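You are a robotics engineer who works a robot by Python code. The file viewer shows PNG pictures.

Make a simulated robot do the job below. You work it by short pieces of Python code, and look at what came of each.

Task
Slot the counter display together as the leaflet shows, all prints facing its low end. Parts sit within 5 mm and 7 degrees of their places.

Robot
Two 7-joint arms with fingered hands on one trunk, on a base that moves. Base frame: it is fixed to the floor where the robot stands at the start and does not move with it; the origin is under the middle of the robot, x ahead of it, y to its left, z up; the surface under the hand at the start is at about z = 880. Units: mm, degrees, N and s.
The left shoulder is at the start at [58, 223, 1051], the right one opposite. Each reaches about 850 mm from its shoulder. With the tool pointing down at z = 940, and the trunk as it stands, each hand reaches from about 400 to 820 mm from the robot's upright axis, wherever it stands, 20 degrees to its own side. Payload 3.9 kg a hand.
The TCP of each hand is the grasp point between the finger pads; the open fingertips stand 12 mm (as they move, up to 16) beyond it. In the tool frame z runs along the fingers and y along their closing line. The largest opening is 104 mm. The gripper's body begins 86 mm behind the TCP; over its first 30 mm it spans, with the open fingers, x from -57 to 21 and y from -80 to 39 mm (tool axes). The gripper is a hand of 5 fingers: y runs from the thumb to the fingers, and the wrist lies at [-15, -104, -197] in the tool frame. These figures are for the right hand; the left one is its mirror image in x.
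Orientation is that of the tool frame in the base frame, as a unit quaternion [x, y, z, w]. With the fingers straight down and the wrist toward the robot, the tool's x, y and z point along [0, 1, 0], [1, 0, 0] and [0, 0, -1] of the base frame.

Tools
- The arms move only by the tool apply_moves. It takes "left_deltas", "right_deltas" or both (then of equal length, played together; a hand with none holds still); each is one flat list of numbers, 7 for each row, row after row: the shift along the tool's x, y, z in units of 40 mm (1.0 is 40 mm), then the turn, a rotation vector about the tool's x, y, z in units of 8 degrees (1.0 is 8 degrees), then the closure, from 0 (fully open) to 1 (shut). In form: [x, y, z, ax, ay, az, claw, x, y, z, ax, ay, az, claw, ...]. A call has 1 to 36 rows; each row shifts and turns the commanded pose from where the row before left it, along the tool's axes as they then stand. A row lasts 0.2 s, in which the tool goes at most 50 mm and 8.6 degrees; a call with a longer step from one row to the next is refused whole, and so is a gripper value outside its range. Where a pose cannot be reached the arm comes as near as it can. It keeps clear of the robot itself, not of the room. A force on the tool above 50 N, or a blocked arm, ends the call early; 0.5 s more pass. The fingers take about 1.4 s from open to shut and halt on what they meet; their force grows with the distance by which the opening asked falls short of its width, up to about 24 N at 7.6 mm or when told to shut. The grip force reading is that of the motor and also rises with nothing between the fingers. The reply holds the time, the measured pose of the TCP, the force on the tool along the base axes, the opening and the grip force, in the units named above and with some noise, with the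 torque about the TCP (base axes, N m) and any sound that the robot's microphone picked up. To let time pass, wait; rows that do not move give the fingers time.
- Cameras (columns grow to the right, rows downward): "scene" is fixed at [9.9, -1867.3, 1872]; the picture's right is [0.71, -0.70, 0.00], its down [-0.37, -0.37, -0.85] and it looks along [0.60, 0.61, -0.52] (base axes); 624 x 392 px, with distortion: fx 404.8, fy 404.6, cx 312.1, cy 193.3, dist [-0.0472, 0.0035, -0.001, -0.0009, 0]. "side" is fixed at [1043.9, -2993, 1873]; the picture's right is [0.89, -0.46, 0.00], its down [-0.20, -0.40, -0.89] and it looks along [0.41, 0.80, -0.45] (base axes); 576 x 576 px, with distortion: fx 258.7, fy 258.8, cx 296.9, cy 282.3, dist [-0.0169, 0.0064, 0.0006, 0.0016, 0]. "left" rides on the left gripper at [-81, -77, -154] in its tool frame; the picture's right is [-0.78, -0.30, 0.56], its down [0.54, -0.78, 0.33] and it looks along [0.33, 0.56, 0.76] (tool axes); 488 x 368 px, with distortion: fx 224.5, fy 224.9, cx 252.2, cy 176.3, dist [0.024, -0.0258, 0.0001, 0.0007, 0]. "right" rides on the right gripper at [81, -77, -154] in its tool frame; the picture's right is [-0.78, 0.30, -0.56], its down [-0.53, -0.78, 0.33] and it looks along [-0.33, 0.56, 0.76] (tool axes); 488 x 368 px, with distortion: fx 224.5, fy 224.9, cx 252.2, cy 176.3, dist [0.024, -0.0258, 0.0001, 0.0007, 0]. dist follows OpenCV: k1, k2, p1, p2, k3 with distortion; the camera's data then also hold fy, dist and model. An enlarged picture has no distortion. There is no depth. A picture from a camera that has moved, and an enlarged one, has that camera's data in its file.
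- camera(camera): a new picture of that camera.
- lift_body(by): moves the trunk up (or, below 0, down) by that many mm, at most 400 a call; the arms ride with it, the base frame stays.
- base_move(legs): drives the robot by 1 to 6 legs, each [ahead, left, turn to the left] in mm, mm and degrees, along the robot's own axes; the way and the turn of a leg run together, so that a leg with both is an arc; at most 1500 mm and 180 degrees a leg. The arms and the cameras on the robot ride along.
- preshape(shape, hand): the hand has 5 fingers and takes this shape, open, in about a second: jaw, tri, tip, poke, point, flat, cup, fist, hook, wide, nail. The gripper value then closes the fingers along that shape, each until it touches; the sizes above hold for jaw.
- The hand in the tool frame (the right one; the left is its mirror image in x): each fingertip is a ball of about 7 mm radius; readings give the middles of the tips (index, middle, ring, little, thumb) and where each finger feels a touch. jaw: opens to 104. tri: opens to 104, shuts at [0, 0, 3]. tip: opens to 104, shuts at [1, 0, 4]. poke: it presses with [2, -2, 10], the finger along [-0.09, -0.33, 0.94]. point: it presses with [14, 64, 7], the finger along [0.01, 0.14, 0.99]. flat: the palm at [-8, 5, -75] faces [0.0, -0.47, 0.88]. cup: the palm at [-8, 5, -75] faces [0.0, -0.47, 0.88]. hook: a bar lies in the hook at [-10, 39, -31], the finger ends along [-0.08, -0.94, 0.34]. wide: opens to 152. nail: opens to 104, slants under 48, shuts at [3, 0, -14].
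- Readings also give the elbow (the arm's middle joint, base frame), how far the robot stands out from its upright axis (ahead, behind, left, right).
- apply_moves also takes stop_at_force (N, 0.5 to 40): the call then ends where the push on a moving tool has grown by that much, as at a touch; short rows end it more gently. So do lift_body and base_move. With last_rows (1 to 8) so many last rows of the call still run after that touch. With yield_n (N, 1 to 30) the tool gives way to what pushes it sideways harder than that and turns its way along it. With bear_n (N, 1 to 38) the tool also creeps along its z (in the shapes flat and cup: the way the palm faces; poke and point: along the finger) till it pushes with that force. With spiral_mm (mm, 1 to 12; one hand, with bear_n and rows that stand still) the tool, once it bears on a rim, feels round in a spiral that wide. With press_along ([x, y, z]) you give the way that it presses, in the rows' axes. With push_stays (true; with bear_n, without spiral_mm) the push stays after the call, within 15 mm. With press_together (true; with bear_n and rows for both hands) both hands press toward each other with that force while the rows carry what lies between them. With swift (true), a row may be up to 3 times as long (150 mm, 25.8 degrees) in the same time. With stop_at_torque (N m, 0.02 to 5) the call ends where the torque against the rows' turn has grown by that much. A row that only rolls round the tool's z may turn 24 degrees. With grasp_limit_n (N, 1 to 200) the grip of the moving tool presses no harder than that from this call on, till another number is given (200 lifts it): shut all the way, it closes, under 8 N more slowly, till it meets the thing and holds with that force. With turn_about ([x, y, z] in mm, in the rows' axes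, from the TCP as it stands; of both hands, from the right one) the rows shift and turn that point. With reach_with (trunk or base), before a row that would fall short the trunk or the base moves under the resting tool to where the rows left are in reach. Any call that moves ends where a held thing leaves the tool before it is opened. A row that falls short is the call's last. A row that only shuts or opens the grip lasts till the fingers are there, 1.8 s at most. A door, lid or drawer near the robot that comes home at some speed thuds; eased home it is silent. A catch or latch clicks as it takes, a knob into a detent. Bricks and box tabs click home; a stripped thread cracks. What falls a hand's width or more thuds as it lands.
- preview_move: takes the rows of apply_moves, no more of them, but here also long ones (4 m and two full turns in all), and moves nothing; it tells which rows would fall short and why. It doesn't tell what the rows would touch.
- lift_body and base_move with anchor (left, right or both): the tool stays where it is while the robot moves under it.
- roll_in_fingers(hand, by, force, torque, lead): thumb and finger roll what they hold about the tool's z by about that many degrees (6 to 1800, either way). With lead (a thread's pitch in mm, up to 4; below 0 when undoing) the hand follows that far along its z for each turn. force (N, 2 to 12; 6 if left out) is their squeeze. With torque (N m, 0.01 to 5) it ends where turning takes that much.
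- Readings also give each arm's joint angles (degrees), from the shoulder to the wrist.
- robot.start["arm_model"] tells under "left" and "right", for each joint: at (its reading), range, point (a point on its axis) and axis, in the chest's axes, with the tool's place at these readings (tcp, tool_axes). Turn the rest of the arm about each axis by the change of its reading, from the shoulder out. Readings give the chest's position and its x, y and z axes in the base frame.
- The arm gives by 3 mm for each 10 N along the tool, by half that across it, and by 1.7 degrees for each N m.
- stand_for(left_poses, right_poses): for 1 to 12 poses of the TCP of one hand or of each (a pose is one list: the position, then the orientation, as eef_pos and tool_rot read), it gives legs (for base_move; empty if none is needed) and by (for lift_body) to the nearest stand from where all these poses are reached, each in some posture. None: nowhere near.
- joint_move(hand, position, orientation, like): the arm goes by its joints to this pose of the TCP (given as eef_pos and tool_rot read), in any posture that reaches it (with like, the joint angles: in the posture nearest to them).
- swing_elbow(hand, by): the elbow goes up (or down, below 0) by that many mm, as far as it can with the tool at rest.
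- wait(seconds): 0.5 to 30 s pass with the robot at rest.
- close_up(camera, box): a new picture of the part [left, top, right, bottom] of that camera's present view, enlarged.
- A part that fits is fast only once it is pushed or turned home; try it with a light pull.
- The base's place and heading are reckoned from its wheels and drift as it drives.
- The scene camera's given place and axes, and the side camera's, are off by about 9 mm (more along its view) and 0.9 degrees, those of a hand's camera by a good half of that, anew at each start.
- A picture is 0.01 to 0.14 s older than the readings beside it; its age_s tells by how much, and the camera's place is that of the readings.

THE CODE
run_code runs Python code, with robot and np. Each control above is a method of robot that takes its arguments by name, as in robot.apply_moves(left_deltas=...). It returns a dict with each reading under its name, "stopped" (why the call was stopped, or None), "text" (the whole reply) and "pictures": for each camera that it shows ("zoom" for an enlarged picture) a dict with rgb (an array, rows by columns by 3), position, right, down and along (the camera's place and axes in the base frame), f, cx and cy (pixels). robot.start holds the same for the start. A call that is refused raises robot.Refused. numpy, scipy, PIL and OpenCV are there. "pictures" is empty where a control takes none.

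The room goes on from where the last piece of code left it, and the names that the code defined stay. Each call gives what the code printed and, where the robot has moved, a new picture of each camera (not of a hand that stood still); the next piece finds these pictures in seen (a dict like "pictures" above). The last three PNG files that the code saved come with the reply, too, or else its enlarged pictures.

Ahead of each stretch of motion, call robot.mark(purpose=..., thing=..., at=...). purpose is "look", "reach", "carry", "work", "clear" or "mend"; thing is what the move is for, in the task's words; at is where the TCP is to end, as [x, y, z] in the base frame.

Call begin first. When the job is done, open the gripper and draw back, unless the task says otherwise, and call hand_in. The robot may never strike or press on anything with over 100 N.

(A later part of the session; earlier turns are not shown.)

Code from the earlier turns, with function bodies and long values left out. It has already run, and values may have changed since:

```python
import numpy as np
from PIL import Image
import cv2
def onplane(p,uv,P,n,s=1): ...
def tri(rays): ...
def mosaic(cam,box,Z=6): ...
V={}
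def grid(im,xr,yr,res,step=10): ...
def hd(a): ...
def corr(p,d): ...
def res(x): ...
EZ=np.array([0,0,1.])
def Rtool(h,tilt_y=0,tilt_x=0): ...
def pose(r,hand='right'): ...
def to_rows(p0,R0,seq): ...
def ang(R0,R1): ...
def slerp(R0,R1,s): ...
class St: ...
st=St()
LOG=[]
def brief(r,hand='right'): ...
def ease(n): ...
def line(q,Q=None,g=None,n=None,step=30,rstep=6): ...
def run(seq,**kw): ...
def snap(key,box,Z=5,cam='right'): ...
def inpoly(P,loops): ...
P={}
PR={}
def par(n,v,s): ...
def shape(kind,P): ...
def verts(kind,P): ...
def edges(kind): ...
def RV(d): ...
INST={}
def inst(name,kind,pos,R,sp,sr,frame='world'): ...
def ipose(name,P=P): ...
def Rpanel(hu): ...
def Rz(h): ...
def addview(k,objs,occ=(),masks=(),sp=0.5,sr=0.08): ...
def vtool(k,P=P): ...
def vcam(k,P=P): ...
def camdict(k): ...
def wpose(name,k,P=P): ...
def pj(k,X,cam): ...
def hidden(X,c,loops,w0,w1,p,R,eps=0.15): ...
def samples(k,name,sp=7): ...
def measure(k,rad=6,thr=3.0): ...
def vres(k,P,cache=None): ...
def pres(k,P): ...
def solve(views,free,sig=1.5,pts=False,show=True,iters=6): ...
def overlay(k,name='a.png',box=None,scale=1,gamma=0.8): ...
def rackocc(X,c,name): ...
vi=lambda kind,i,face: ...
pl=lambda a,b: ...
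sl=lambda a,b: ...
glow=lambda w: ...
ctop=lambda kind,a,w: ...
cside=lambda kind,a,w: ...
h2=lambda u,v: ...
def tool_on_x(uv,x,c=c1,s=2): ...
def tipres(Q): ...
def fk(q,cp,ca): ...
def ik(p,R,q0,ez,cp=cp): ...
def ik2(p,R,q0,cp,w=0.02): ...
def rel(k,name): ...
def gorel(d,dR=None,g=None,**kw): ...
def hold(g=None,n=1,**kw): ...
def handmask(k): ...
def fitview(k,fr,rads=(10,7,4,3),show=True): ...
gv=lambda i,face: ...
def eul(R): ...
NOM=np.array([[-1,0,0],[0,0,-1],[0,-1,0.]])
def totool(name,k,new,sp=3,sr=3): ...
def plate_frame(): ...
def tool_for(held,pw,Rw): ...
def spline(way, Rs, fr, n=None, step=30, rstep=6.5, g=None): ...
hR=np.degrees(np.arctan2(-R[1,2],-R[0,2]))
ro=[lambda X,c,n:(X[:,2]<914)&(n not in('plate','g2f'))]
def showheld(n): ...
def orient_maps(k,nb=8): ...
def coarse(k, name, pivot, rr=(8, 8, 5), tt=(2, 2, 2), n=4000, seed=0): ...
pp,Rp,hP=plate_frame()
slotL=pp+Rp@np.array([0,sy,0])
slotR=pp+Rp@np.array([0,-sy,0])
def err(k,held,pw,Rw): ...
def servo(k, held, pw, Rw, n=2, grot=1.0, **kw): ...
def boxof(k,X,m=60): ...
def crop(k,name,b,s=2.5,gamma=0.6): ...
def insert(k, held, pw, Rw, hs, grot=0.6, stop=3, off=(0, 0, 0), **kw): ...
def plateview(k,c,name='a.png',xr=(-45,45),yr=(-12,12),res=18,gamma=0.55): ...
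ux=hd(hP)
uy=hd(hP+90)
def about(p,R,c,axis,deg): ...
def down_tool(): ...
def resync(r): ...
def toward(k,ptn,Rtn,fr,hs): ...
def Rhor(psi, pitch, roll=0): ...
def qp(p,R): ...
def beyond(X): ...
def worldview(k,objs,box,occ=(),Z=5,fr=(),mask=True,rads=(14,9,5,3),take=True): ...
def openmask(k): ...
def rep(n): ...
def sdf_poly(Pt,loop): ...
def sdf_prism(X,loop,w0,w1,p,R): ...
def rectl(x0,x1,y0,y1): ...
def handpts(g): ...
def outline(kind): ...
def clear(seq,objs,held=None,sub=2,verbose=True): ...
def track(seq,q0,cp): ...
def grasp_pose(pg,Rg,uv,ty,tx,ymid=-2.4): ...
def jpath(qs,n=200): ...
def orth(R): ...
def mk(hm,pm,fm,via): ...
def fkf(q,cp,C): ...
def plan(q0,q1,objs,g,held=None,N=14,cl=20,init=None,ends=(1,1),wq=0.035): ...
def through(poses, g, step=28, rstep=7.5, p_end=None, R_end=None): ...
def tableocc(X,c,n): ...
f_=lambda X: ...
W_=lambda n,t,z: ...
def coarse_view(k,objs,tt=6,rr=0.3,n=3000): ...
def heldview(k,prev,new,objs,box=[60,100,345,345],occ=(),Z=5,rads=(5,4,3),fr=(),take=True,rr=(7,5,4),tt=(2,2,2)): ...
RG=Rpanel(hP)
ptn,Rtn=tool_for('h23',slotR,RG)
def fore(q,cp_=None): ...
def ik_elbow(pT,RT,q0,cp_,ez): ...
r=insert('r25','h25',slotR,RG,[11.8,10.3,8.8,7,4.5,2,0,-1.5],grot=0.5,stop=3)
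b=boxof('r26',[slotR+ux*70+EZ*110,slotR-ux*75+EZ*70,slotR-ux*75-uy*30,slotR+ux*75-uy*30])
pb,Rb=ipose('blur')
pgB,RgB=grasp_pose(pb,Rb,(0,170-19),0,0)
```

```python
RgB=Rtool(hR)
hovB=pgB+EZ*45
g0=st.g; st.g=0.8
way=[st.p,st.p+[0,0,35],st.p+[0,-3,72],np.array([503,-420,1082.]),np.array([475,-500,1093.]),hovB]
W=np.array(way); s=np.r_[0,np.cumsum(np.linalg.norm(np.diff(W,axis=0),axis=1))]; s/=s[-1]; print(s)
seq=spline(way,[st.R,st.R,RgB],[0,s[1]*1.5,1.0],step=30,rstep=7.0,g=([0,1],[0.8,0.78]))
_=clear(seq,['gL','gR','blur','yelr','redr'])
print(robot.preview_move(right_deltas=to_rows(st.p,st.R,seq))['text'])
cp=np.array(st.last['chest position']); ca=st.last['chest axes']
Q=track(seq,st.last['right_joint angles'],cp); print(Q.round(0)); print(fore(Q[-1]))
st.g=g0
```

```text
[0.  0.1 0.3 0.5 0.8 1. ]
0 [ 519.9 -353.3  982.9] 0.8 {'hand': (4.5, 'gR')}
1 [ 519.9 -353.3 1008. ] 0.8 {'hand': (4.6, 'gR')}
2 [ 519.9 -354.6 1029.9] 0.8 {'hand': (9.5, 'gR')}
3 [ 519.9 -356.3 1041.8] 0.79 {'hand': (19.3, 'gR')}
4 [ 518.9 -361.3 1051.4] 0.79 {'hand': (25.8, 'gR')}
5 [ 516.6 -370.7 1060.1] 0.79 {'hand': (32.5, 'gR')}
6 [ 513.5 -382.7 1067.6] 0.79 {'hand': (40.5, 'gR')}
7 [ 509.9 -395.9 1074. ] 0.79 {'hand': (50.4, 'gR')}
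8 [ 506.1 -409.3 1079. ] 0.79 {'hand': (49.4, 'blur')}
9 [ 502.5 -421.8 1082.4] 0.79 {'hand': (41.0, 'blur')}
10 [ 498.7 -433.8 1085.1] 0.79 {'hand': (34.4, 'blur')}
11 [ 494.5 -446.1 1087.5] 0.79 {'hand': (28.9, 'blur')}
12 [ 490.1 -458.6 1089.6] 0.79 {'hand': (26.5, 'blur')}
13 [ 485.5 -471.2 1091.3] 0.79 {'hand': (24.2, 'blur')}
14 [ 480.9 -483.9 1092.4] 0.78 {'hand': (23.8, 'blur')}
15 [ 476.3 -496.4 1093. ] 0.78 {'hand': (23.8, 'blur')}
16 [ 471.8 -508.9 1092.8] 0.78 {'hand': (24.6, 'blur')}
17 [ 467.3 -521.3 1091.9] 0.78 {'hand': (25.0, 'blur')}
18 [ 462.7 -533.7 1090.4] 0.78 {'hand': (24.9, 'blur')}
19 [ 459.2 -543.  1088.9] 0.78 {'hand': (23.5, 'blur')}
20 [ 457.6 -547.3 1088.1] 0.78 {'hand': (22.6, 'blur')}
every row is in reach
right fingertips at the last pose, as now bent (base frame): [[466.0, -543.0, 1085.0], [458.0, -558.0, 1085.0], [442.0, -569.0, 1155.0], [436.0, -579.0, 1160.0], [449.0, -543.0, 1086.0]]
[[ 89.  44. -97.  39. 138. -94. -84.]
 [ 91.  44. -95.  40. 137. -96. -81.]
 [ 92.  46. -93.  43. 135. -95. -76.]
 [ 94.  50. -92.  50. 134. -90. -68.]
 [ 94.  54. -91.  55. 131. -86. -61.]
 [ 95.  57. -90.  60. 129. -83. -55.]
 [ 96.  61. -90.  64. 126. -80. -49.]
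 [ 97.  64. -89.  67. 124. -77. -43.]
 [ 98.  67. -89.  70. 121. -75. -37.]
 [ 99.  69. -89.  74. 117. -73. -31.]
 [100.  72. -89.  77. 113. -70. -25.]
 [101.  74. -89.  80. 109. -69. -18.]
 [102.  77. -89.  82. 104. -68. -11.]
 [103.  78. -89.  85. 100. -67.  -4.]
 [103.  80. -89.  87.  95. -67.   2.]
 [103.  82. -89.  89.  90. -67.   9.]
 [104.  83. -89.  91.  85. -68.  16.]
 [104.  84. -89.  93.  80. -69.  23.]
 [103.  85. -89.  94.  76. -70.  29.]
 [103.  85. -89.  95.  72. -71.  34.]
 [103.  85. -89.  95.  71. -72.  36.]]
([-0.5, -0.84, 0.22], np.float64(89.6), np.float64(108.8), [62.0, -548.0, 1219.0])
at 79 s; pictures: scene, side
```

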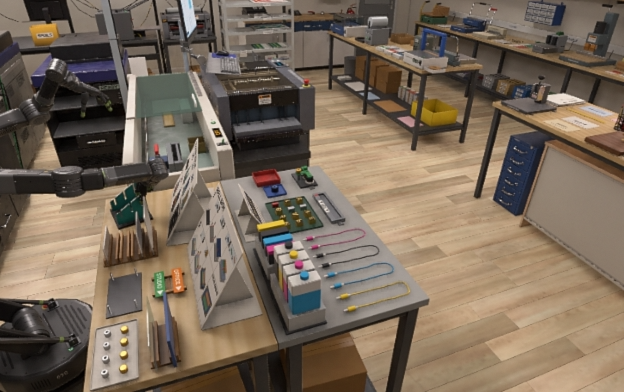

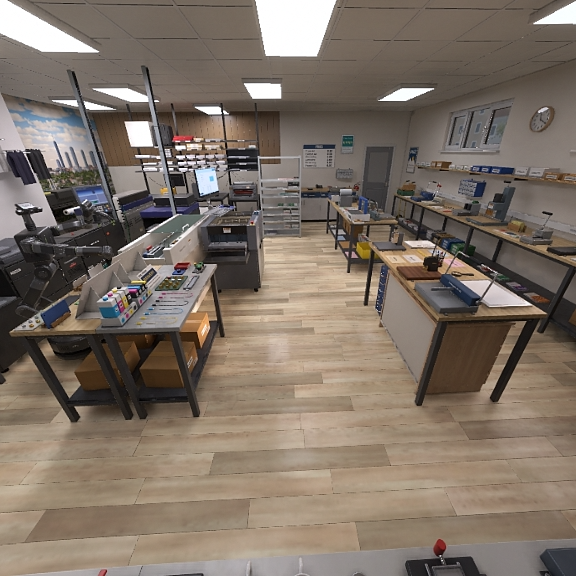

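```python
r=run([(st.p-EZ*1.2,st.R,st.g),(st.p-EZ*2.4,st.R,st.g)],stop_at_force=4)
if r['stopped']: resync(r)
robot.mark(purpose='clear',thing='second green side',at=[float(x) for x in st.p+EZ*70])
r=hold(0.79)
print(r['right_fingertips'],r.get('right_touch'))
way=[st.p,st.p+[0,0,37],st.p+[0,-3,74],np.array([503,-420,1082.]),np.array([475,-500,1093.]),hovB]
W=np.array(way); s=np.r_[0,np.cumsum(np.linalg.norm(np.diff(W,axis=0),axis=1))]; s/=s[-1]
seq=spline(way,[st.R,st.R,RgB],[0,s[1]*1.5,1.0],step=30,rstep=7.0,g=([0,1],[0.79,0.78]))
robot.mark(purpose='reach',thing='blue panel',at=[float(x) for x in pgB])
r=run(seq,stop_at_force=None) if False else run(seq)
print(r['right_joint angles'],r['right_elbow'])
snap('r27',[60,100,380,350],5)
addview('r27',['blur','yelr'],ro,[openmask('r27')],sp=1.5,sr=0.15)
overlay('r27','a.png',None,0.7)
```

```text
t 80.1 stopped stopped in row 2 (right hand): the force on the tool changed by as much as was asked; the commanded pose now lies on the row's line, as far along as the tool got | p [ 519.6 -353.4  970.9] cmd [ 519.9 -353.3  967.2] dR [0.05, -0.09, -0.23] | F [0.1, -0.9, 1.2] T [-0.05, -0.02, 0.05] | open 0.0 grip 12.0
t 81.8 stopped None | p [ 519.1 -354.1  969.1] cmd [ 519.6 -353.4  970.9] dR [0.11, -0.01, -0.01] | F [0.0, -0.5, 0.5] T [-0.02, -0.01, -0.01] | open 20.3 grip 0.0
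[[9.4, 18.7, 4.4], [-8.8, 18.2, 4.3], [-25.1, -8.0, -57.5], [-36.0, -8.8, -62.3], [0.3, -19.2, 3.0]] None
t 86.5 stopped None | p [ 456.8 -547.9 1085.9] cmd [ 457.6 -547.3 1088.1] dR [-0.41, 0.01, 0.01] | F [1.0, 0.0, 0.1] T [0.0, -0.02, -0.02] | open 20.5 grip 0.1
[120.2, 85.1, -107.5, 95.5, 71.6, -71.0, 36.7] [59.1, -548.9, 1228.8]
at 86 s; pictures: scene, right, side, a.png
```

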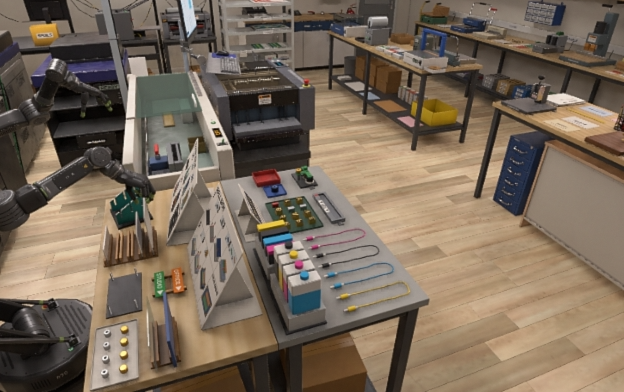

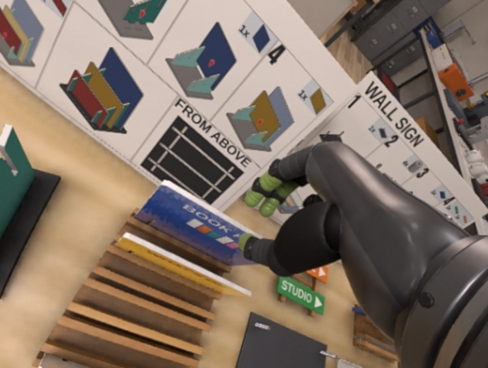

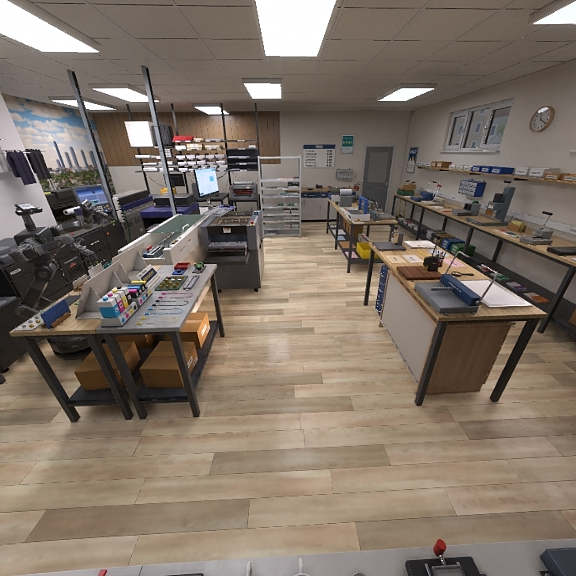

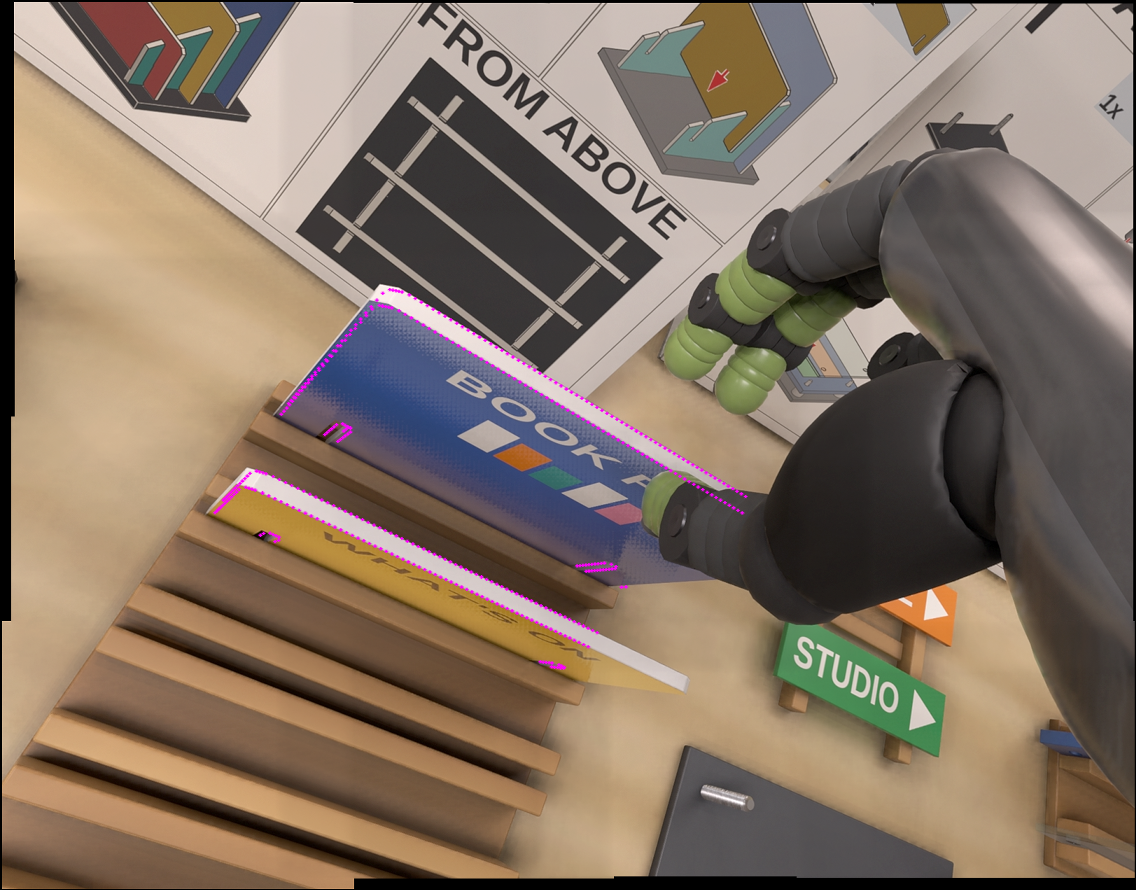

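```python
fitview('r27',['v_r27'],(14,9,5,3))
print('tool by vision',vtool('r27')[0], 'measured',pose(st.last)[0],'cmd',st.p)
print(rel('r27','blur')[0], eul(NOM.T.T@rel('r27','blur')[1]))
overlay('r27','a.png',[250,350,1150,1050],1.4)
m=mosaic('scene',[80,170,175,275],6); Image.fromarray(cv2.resize(m['rgb'],None,fx=1.3,fy=1.3,interpolation=cv2.INTER_CUBIC)).save('b.png')
```

```text
r27 n 203 med 0.15 p90 0.47
v_r27 [-0.64, -1.73, -0.91, 0.0, -0.05, -0.02] +- [0.19, 0.2, 0.39, 0.09, 0.08, 0.04]
tool by vision [ 455.2 -548.4 1086.2] measured [ 456.8 -547.9 1085.9] cmd [ 457.6 -547.3 1088.1]
[  2.  197.6  -0.8] [ 0.1 -0.3 -0.1]
at 86 s; pictures: a.png, b.png
```

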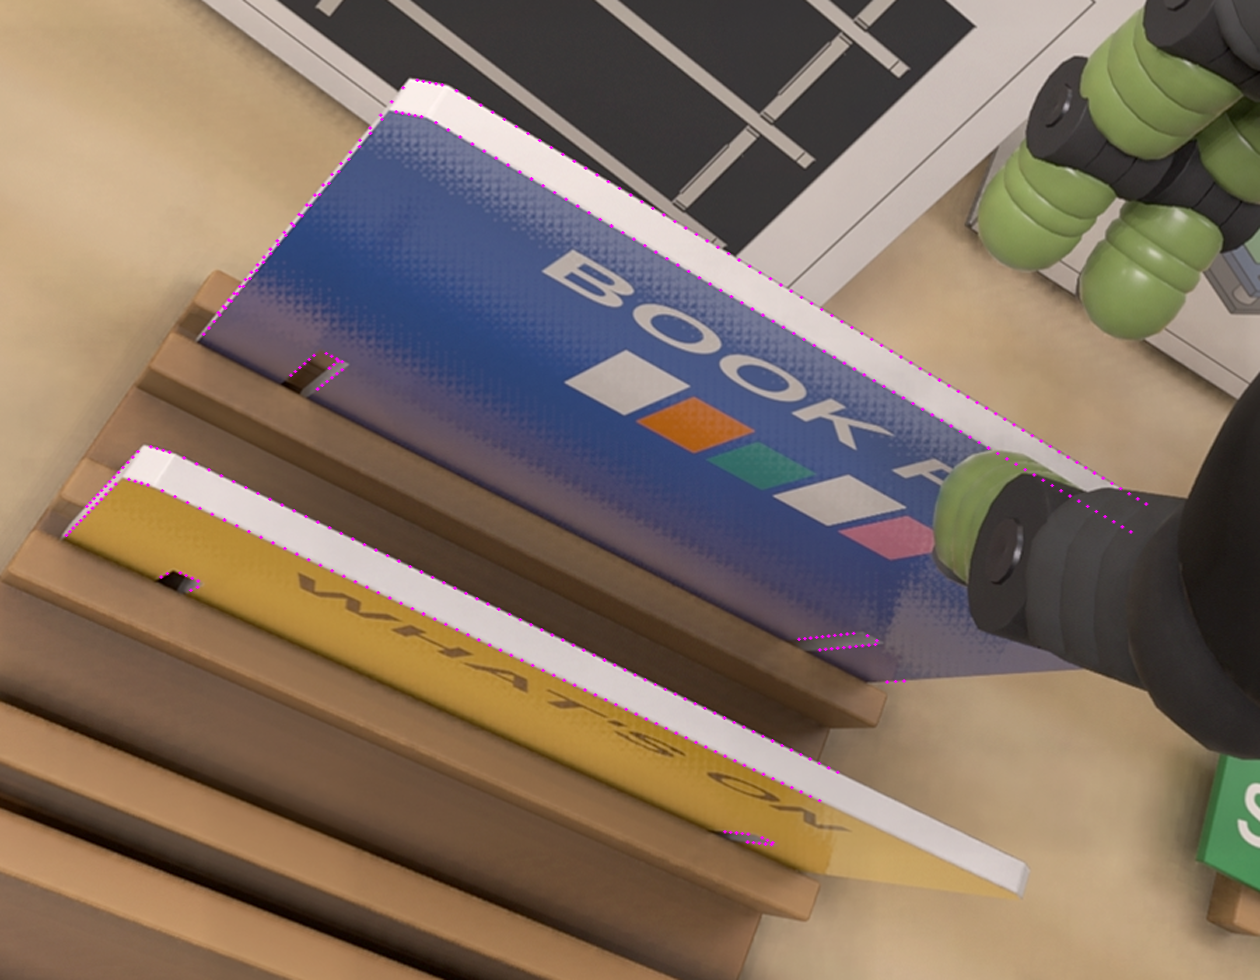

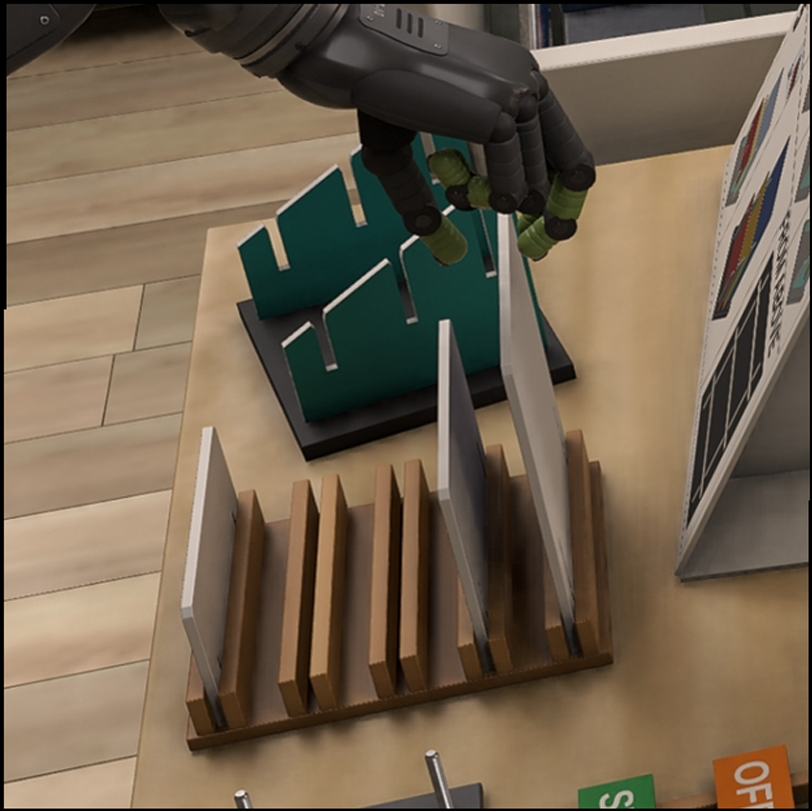

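```python
pt,Rt=vtool('r27'); d=pgB-pt; print(d)
q=st.p+d
seq=[(st.p+d*np.array([f1,f1,f2]),st.R,st.g) for f1,f2 in((.5,.2),(1,.55),(1,.87),(1,1))]
r=run(seq)
r=hold(1.0,grasp_limit_n=12)
print(r['right_fingertips'],r.get('right_touch'))
snap('r28',[60,100,380,350],5)
addview('r28',['blur','yelr'],ro,[handmask('r28')],sp=1.5,sr=0.15)
fitview('r28',['v_r28'],(14,9,5,3))
print(rel('r28','blur')[0], eul(NOM@rel('r28','blur')[1]))
overlay('r28','a.png',None,0.7)
```

```text
[  2.4   1.1 -43.1]
t 87.8 stopped None | p [ 459.5 -546.7 1043.8] cmd [ 460.  -546.2 1044.9] dR [-0.16, 0.03, 0.01] | F [-0.4, 0.9, 0.3] T [0.0, 0.0, -0.02] | open 20.5 grip 0.1
t 89.3 stopped None | p [ 459.4 -546.7 1043.6] cmd [ 460.  -546.2 1044.9] dR [-0.16, 0.03, 0.01] | F [0.4, 0.4, -0.1] T [-0.02, -0.01, 0.01] | open 0.6 grip 12.0
[[7.5, 5.7, 3.4], [-9.2, 5.9, 4.3], [-25.1, -6.5, -60.2], [-35.4, -7.0, -66.4], [0.3, -9.1, 2.7]] [[7.9, 1.9, 4.6], [-7.9, 2.2, 3.7], None, None, [0.2, -2.8, 2.6]]
r28 n 262 med 0.42 p90 1.52
v_r28 [1.85, -0.28, -4.57, -0.02, 0.05, -0.07] +- [0.09, 0.08, 0.29, 0.07, 0.07, 0.03]
[ -0.8 150.   -4.1] [ 0.3 -0.2 -0.2]
at 89 s; pictures: scene, right, side, a.png
```

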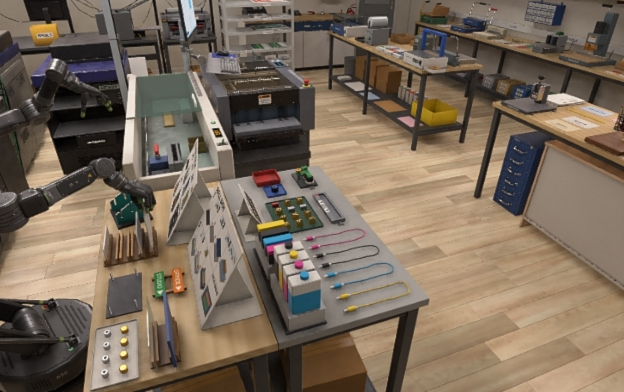

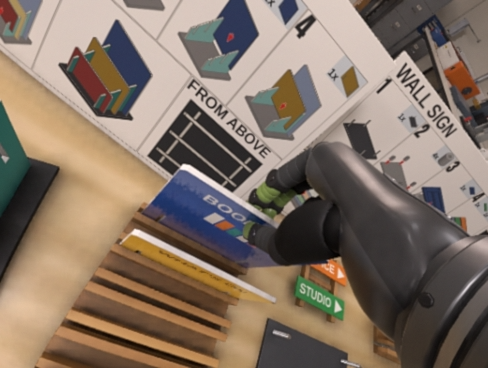

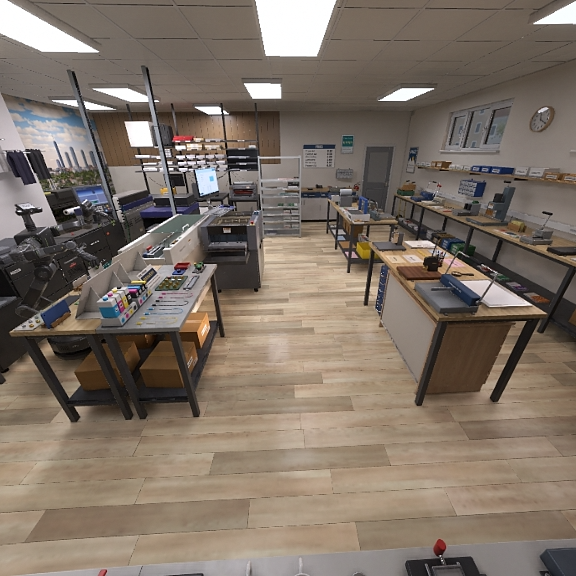

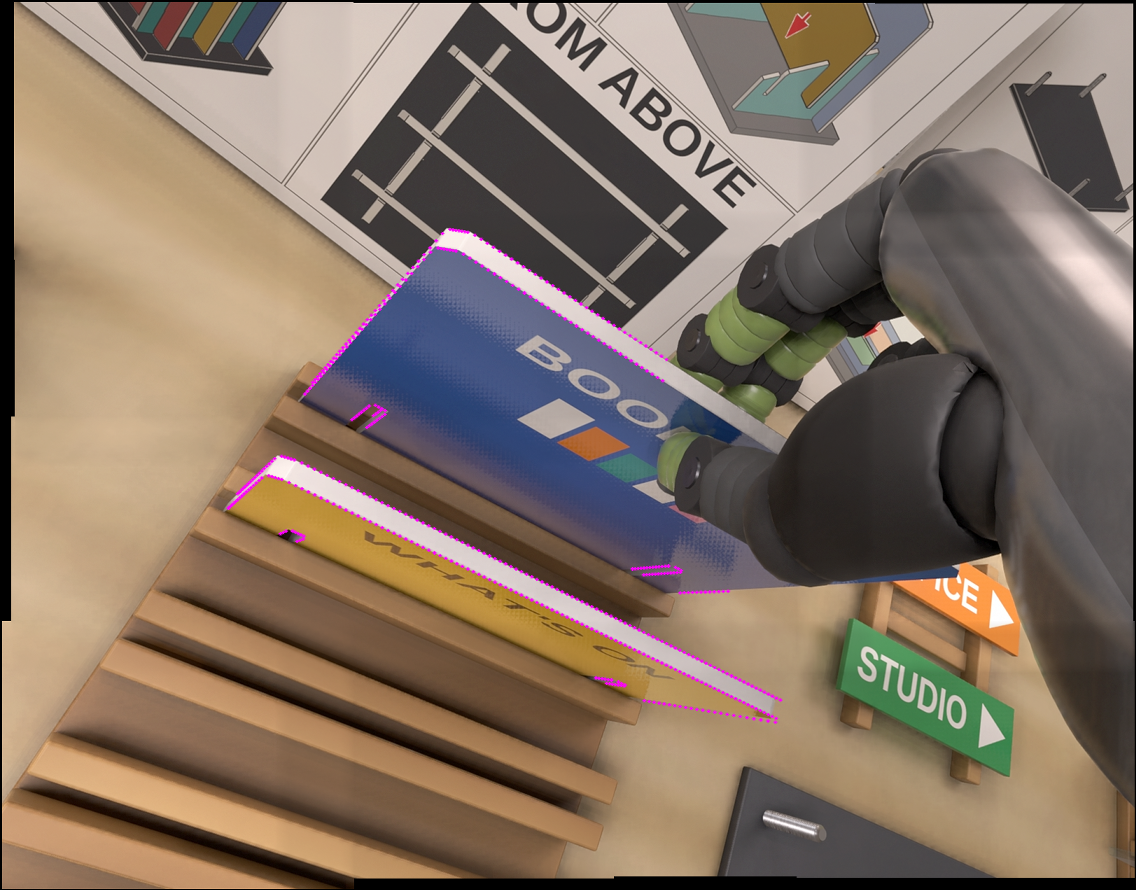

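```python
p_,R_=ipose('blur'); inst('blu2','blue',p_,R_,[1.5,1.5,0.5],[1,1,1])
addview('r28',['blu2','yelr'],ro,[handmask('r28')],sp=1.0,sr=0.15)
fitview('r28',['v_r28','blu2'],(9,5,3))
totool('blu2','r28','b0'); showheld('b0')
RC=Rpanel(hP-90)
seatB=pp+ux*44.8; seatY=pp.copy(); seatRd=pp-ux*44.8
# expect the free panel to turn about 3 deg in the fingers (bottom toward the thumb)
p_,R_=ipose('b0'); p2,R2=about(p_,R_,np.array([0,-2.4,3.5]),[1,0,0],2.5); inst('b0x','blue',p2,R2,4,4,'tool'); showheld('b0x')
ph,Rh=tool_for('b0x',seatB+EZ*122,RC); print(ph,eul(Rtool(hP).T@Rh))
p0=st.p.copy()
way=[p0,p0+[0,0,40],p0+[1,1,85],np.array([466,-535,1164.]),np.array([484,-480,1178.]),np.array([510,-380,1178.]),ph]
W=np.array(way); s=np.r_[0,np.cumsum(np.linalg.norm(np.diff(W,axis=0),axis=1))]; s/=s[-1]
seq=spline(way,[st.R,st.R,Rh,Rh],[0,s[2],0.93,1.0],step=24,rstep=5.0)
_=clear(seq,['gL','gR','yelr','redr'],held='b0x')
print(robot.preview_move(right_deltas=to_rows(st.p,st.R,seq))['text'])
cp=np.array(st.last['chest position']); ca=st.last['chest axes']
Q=track(seq,st.last['right_joint angles'],cp); print(Q[[0,-1]].round(0)); print(fore(Q[-1]))
```

```text
r28 n 247 med 0.2 p90 0.68
v_r28 [0.65, -0.96, -0.8, -0.04, -0.19, -0.03] +- [0.14, 0.18, 0.52, 0.12, 0.08, 0.04]
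blu2 [455.47, -548.01, 888.59, -0.2, -0.34, 0.07] +- [0.18, 0.3, 0.46, 0.13, 0.09, 0.14]
b0 TCP in panel [-1.03, 153.75, -2.41] turn in tool [0.08, 0.07, 0.54]
b0x TCP in panel [-1.03, 153.86, -2.25] turn in tool [2.58, 0.06, 0.54]
[ 528.9 -296.3 1167.5] [-2.6 -0.1 -0.5]
0 [ 460.  -546.2 1056.1] 1.0 {'hand': (52.7, 'yelr'), 'held': (-16.8, 'rack')}
1 [ 460.  -546.2 1077.1] 1.0 {'hand': (66.9, 'yelr'), 'held': (-0.7, 'rack')}
2 [ 460.2 -546.1 1101.9] 1.0 {'hand': (88.1, 'yelr'), 'held': (22.2, 'rack')}
3 [ 460.9 -545.4 1126.7] 1.0 {'hand': (111.8, 'yelr'), 'held': (29.2, 'yelr')}
4 [ 463.  -541.6 1150.4] 1.0 {'hand': (128.2, 'leaflet'), 'held': (30.2, 'yelr')}
5 [ 468.5 -528.7 1168.1] 1.0 {'hand': (138.9, 'leaflet'), 'held': (30.8, 'yelr')}
6 [ 475.7 -507.  1174.9] 1.0 {'hand': (148.2, 'leaflet'), 'held': (34.6, 'yelr')}
7 [ 482.7 -484.2 1177.9] 1.0 {'hand': (155.9, 'leaflet'), 'held': (36.3, 'yelr')}
8 [ 489.3 -461.3 1178. ] 1.0 {'hand': (162.7, 'leaflet'), 'held': (32.1, 'gR')}
9 [ 495.5 -438.2 1178. ] 1.0 {'hand': (169.1, 'leaflet'), 'held': (18.9, 'gR')}
10 [ 501.4 -415.1 1178. ] 1.0 {'hand': (164.2, 'gR'), 'held': (18.9, 'gR')}
11 [ 507.1 -391.9 1178. ] 1.0 {'hand': (158.6, 'gR'), 'held': (19.7, 'gR')}
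12 [ 512.7 -368.7 1177.7] 1.0 {'hand': (156.2, 'gR'), 'held': (19.6, 'gR')}
13 [ 518.1 -345.5 1175.6] 1.0 {'hand': (154.2, 'gR'), 'held': (17.4, 'gR')}
14 [ 523.3 -322.5 1172.2] 1.0 {'hand': (152.3, 'gR'), 'held': (13.6, 'gR')}
15 [ 527.2 -304.6 1169. ] 1.0 {'hand': (152.3, 'gR'), 'held': (10.6, 'gR')}
16 [ 528.9 -296.3 1167.5] 1.0 {'hand': (153.2, 'gR'), 'held': (9.3, 'gR')}
every row is in reach
right fingertips at the last pose, as now bent (base frame): [[536.0, -290.0, 1163.0], [533.0, -306.0, 1163.0], [515.0, -318.0, 1226.0], [512.0, -330.0, 1232.0], [520.0, -295.0, 1163.0]]
[[ 115.   85. -107.   96.   70.  -66.   39.]
 [ 115.   57.  -95.  101.   74.  -80.   55.]]
([-0.76, -0.61, 0.21], np.float64(72.7), np.float64(108.8), [196.0, -487.0, 1287.0])
at 89 s; pictures: scene, side
```

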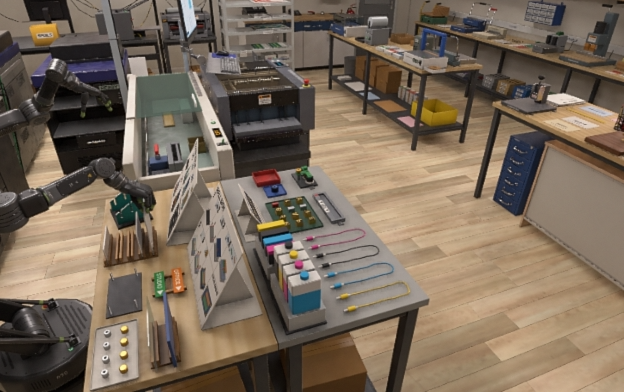

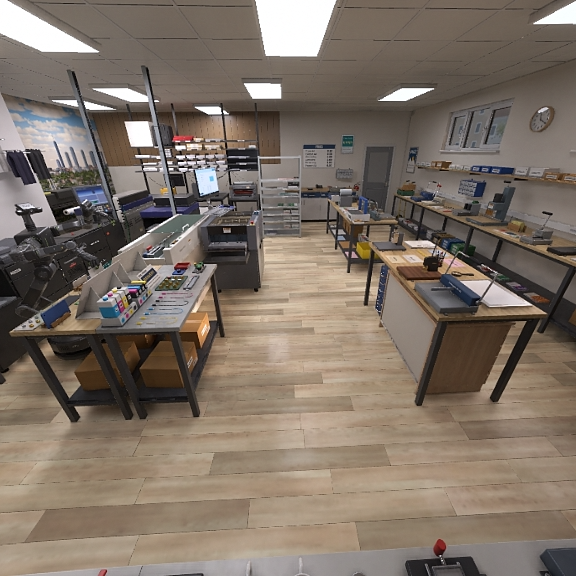

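```python
robot.mark(purpose='carry',thing='blue panel',at=[float(x) for x in ph-EZ*122])
seq2=[(p0+EZ*4,st.R,st.g)]+[(p0+EZ*14,st.R,st.g)]+seq[1:]
r=run(seq2)
print(r['right_touch'],r['right_elbow'])
heldview('r29','b0x','b1',['plate','gL','gR'],box=[80,110,380,330],rr=(6,4,4))
print(err('r29','b1',seatB,RC))
overlay('r29','a.png',None,0.9)
```

```text
t 93.4 stopped None | p [ 529.  -299.2 1165.1] cmd [ 528.9 -296.3 1167.5] dR [0.04, -0.12, 0.08] | F [0.5, 0.3, -1.1] T [-0.01, 0.01, -0.02] | open 0.0 grip 12.4
[[9.6, 0.7, 3.1], [-9.6, 0.8, 3.6], None, None, [-1.0, -4.2, 2.6]] [185.9, -485.7, 1305.9]
coarse b1 0.35 [-0.2 -0.2  0.5 -0.1  0.5 -0.5]
coarse view 0.46 [-0.6 -1.8  0.  -0.  -0.1  0.1]
r29 n 556 med 0.3 p90 1.56
v_r29 [0.05, -2.26, -0.22, 0.12, 0.04, 0.11] +- [0.28, 0.19, 0.19, 0.05, 0.07, 0.04]
b1 [-0.03, -9.08, 154.46, -0.07, 0.02, 0.07] +- [0.13, 0.1, 0.44, 0.05, 0.06, 0.05]
b1 TCP in panel [-1.31, 154.71, -2.2] turn in tool [2.55, 0.48, -0.01]
(array([  3.9, 118.6,   1.1]), array([-0.1,  0.7, -0.6]))
at 93 s; pictures: scene, right, side, a.png
```

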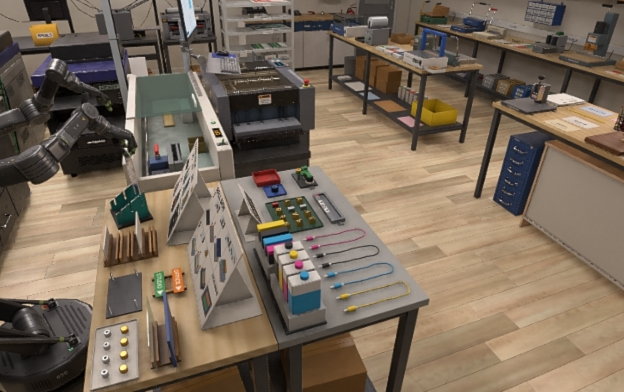

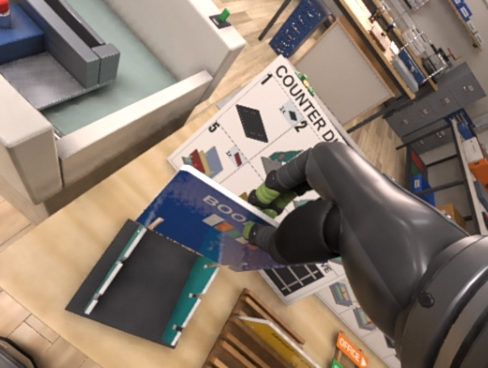

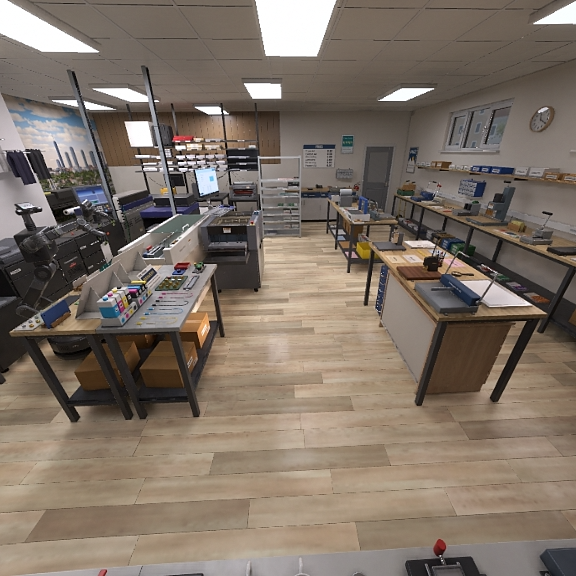

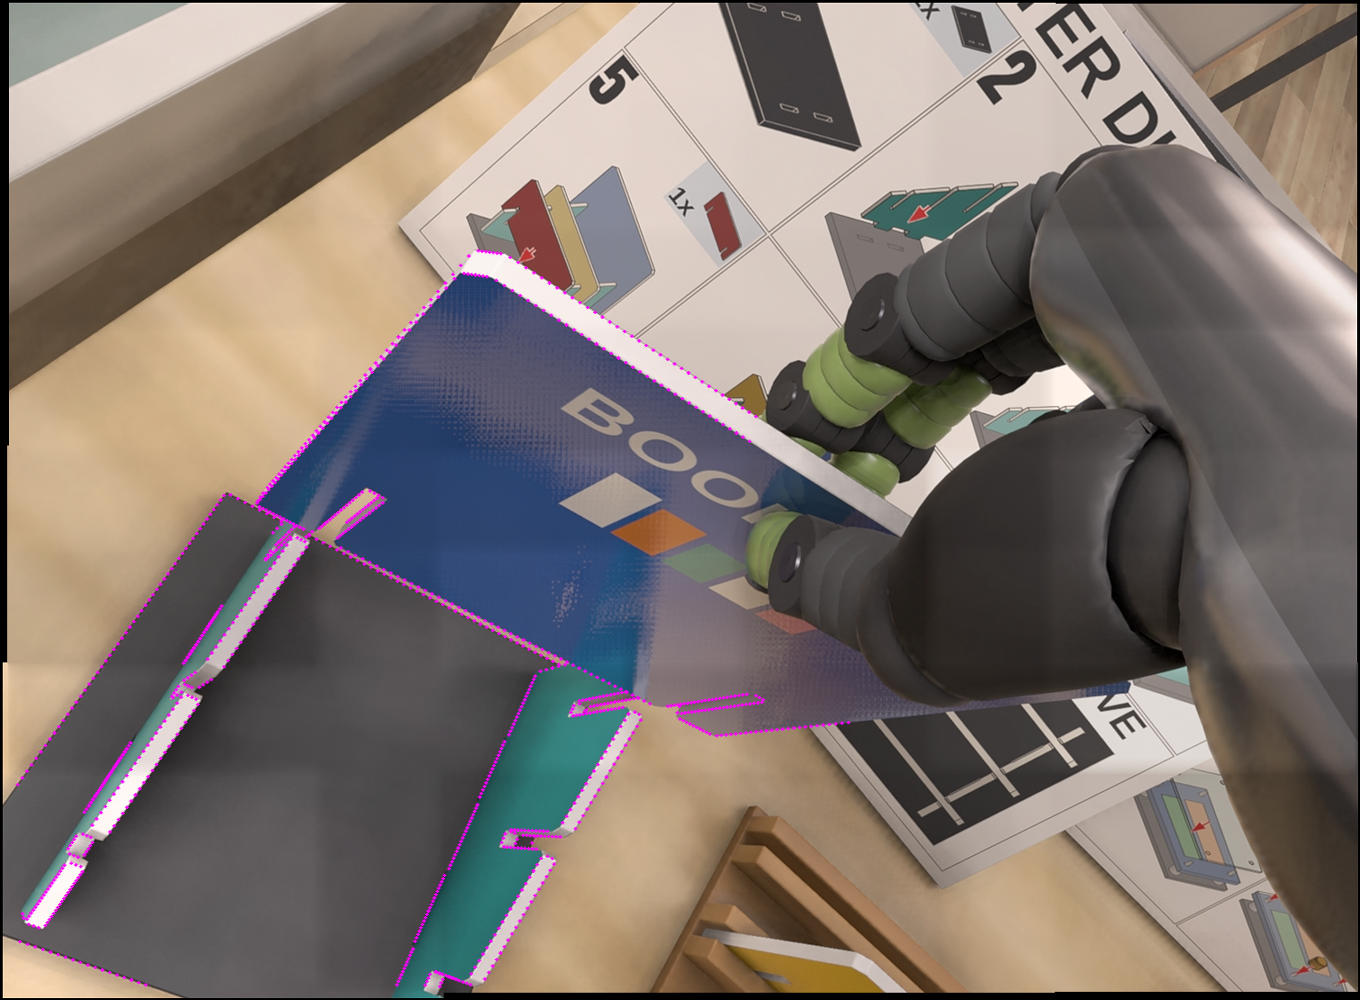

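```python
print(PR['gL'],PR['gR'],PR['cross_d'],PR['blue_d'])
for n,s_ in (('gL',slotL),('gR',slotR)):
    p_,R_=ipose(n); inst(n,'green',p_,R_,[0.3,0.3,0.3],[1.0,0.3,0.2])
fitview('r29',['v_r29','b1','gL','gR','cross_d'],(5,4,3))
print(err('r29','b1',seatB,RC))
for n,s_ in (('gL',slotL),('gR',slotR)): print(n,err('r29',n,s_,RG))
def crossinfo(k,held,u0):
    # for each side: offset of the held panel's slot mouth from the side's slot, (along plate x, along plate y, height of its bottom edge over the plate)
    p,R=wpose(held,k); out=[]
    for n,sg in (('gL',-1),('gR',1)):
        pg,Rg=ipose(n); sx=P['cross_d'][1]
        m=p+R@np.array([sg*sx,0,0]); l=Rg.T@(m-pg)
        t_=p+R@np.array([sg*sx,P[INST[held][0]+'_d'][1],0]); l2=Rg.T@(t_-pg)
        print(n,'mouth: du %.2f dy %.2f h %.1f | slot top: du %.2f dy %.2f'%(l[0]-u0,-l[2],l[1],l2[0]-u0,-l2[2]))
crossinfo('r29','b1',44.8)
ims=[]
for s_ in (slotL,slotR):
    c=s_+ux*44.8+EZ*110; u=pj('r29',c[None],vcam('r29'))[0]; b=[int(u[0]-110),int(u[1]-100),int(u[0]+110),int(u[1]+100)]
    overlay('r29','t.png',b,4); ims.append(np.array(Image.open('t.png')))
Image.fromarray(np.hstack(ims)).save('a.png')
import os; os.remove('t.png')
```

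```text
(array([ 493.6, -229.8,  891.6,    0. ,    0. ,    0. ]), array([0.4, 0.4, 0.4, 2. , 0.3, 0.1])) (array([ 471.4, -347.3,  891.6,    0. ,    0. ,    0. ]), array([0.5, 0.5, 0.5, 0.7, 0.7, 0.7])) (array([160. ,  60. ,   5.8,   4. ,   1.7,   4. ]), array([3. , 1.5, 0.5, 1. , 1. , 2. ])) (array([170.,  55.]), array([3., 3.]))
r29 n 547 med 0.2 p90 0.85
v_r29 [0.1, -0.73, -0.69, -0.2, 0.05, 0.08] +- [0.62, 0.73, 0.3, 0.15, 0.13, 0.07]
b1 [-0.26, -8.91, 155.22, -0.15, 0.04, 0.01] +- [0.43, 0.28, 1.26, 0.14, 0.07, 0.11]
gL [493.99, -230.13, 891.32, -0.57, -0.17, -0.1] +- [0.17, 0.11, 0.29, 0.17, 0.1, 0.16]
gR [471.23, -347.12, 891.48, -0.3, 0.3, 0.04] +- [0.19, 0.16, 0.28, 0.17, 0.13, 0.16]
cross_d [160.12, 60.01, 5.7, 3.98, 1.63, 4.0] +- [1.0, 0.33, 0.14, 0.2, 0.41, 2.0]
(array([  3.4, 117.3,   1. ]), array([-0.1,  0.7, -0.3]))
gL (array([ 0.4, -0.3,  0.3]), array([-0.4, -0.2, -0.1]))
gR (array([-0.2, -0.1, -0.2]), array([-0.3,  0.3,  0. ]))
gL mouth: du -2.35 dy -3.73 h 118.0 | slot top: du -2.33 dy -4.45
gR mouth: du 0.07 dy -4.64 h 117.1 | slot top: du 0.19 dy -5.23
at 93 s; pictures: a.png
```

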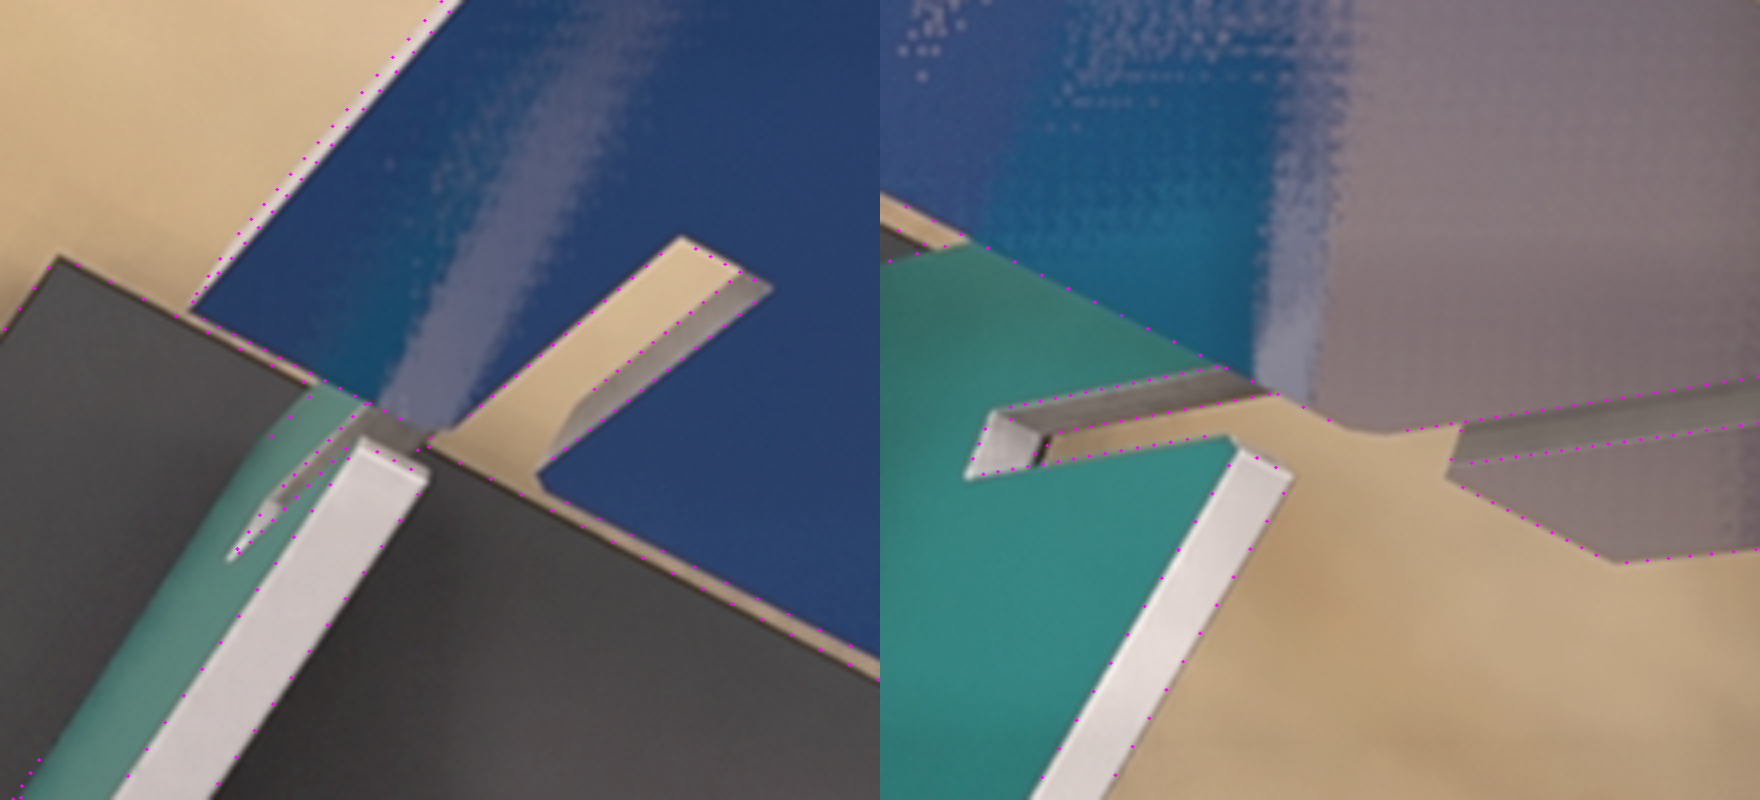

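```python
ptn,Rtn=tool_for('b1',seatB,RC)
robot.mark(purpose='work',thing='blue panel into the rear slots',at=[float(x) for x in ptn])
r=insert('r29','b1',seatB,RC,[116,113,109,104,97,88,78,68,62],grot=1.0,stop=2.5,off=(-0.4,0,0))
heldview('r30','b1','b2',['plate','gL','gR'],box=[80,110,380,330],rr=(4,3,3))
print(err('r30','b2',seatB,RC)); crossinfo('r30','b2',44.8)
def crossview(k,u0,h,name='b.png',w=110,hh=100,sc=4):
    ims=[]
    for s_ in (slotL,slotR):
        c=s_+ux*u0+EZ*h; u=pj(k,c[None],vcam(k))[0]; H,W=V[k]['rgb'].shape[:2]
        x0=int(np.clip(u[0]-w,0,W-2*w)); y0=int(np.clip(u[1]-hh,0,H-2*hh))
        overlay(k,name,[x0,y0,x0+2*w,y0+2*hh],sc); ims.append(np.array(Image.open(name)))
    Image.fromarray(np.hstack(ims)).save(name)
overlay('r30','a.png',None,0.8); crossview('r30',44.8,85)
```

```text
first step [1.65, 4.45, -1.34] [-0.33, -0.02, -0.74]
t 96.4 stopped None | p [ 530.3 -292.5 1111. ] cmd [ 530.6 -291.8 1112.1] dR [-0.25, 0.12, 0.32] | F [1.0, 0.2, -1.3] T [-0.03, 0.01, 0.03] | open 0.0 grip 12.0
coarse b2 0.37 [-0.1  0.2  0.5  0.  -1.   0.6]
coarse view 0.53 [ 0.7 -1.7 -0.8 -0.2 -0.   0.2]
r30 n 470 med 0.28 p90 1.52
v_r30 [0.8, -1.63, -1.08, -0.26, 0.04, 0.12] +- [0.25, 0.14, 0.18, 0.04, 0.08, 0.04]
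b2 [-2.76, -8.8, 155.26, 0.08, 0.02, -0.08] +- [0.2, 0.11, 0.56, 0.07, 0.07, 0.09]
b2 TCP in panel [-1.84, 155.51, -1.82] turn in tool [2.57, -0.36, 0.57]
(array([ 1. , 63.7, -0.4]), array([-0.1, -0.4,  1.2]))
gL mouth: du 0.27 dy -0.91 h 62.7 | slot top: du 0.29 dy -0.15
gR mouth: du 0.29 dy -1.96 h 65.1 | slot top: du 0.42 dy -1.07
at 96 s; pictures: scene, right, side, a.png, b.png
```

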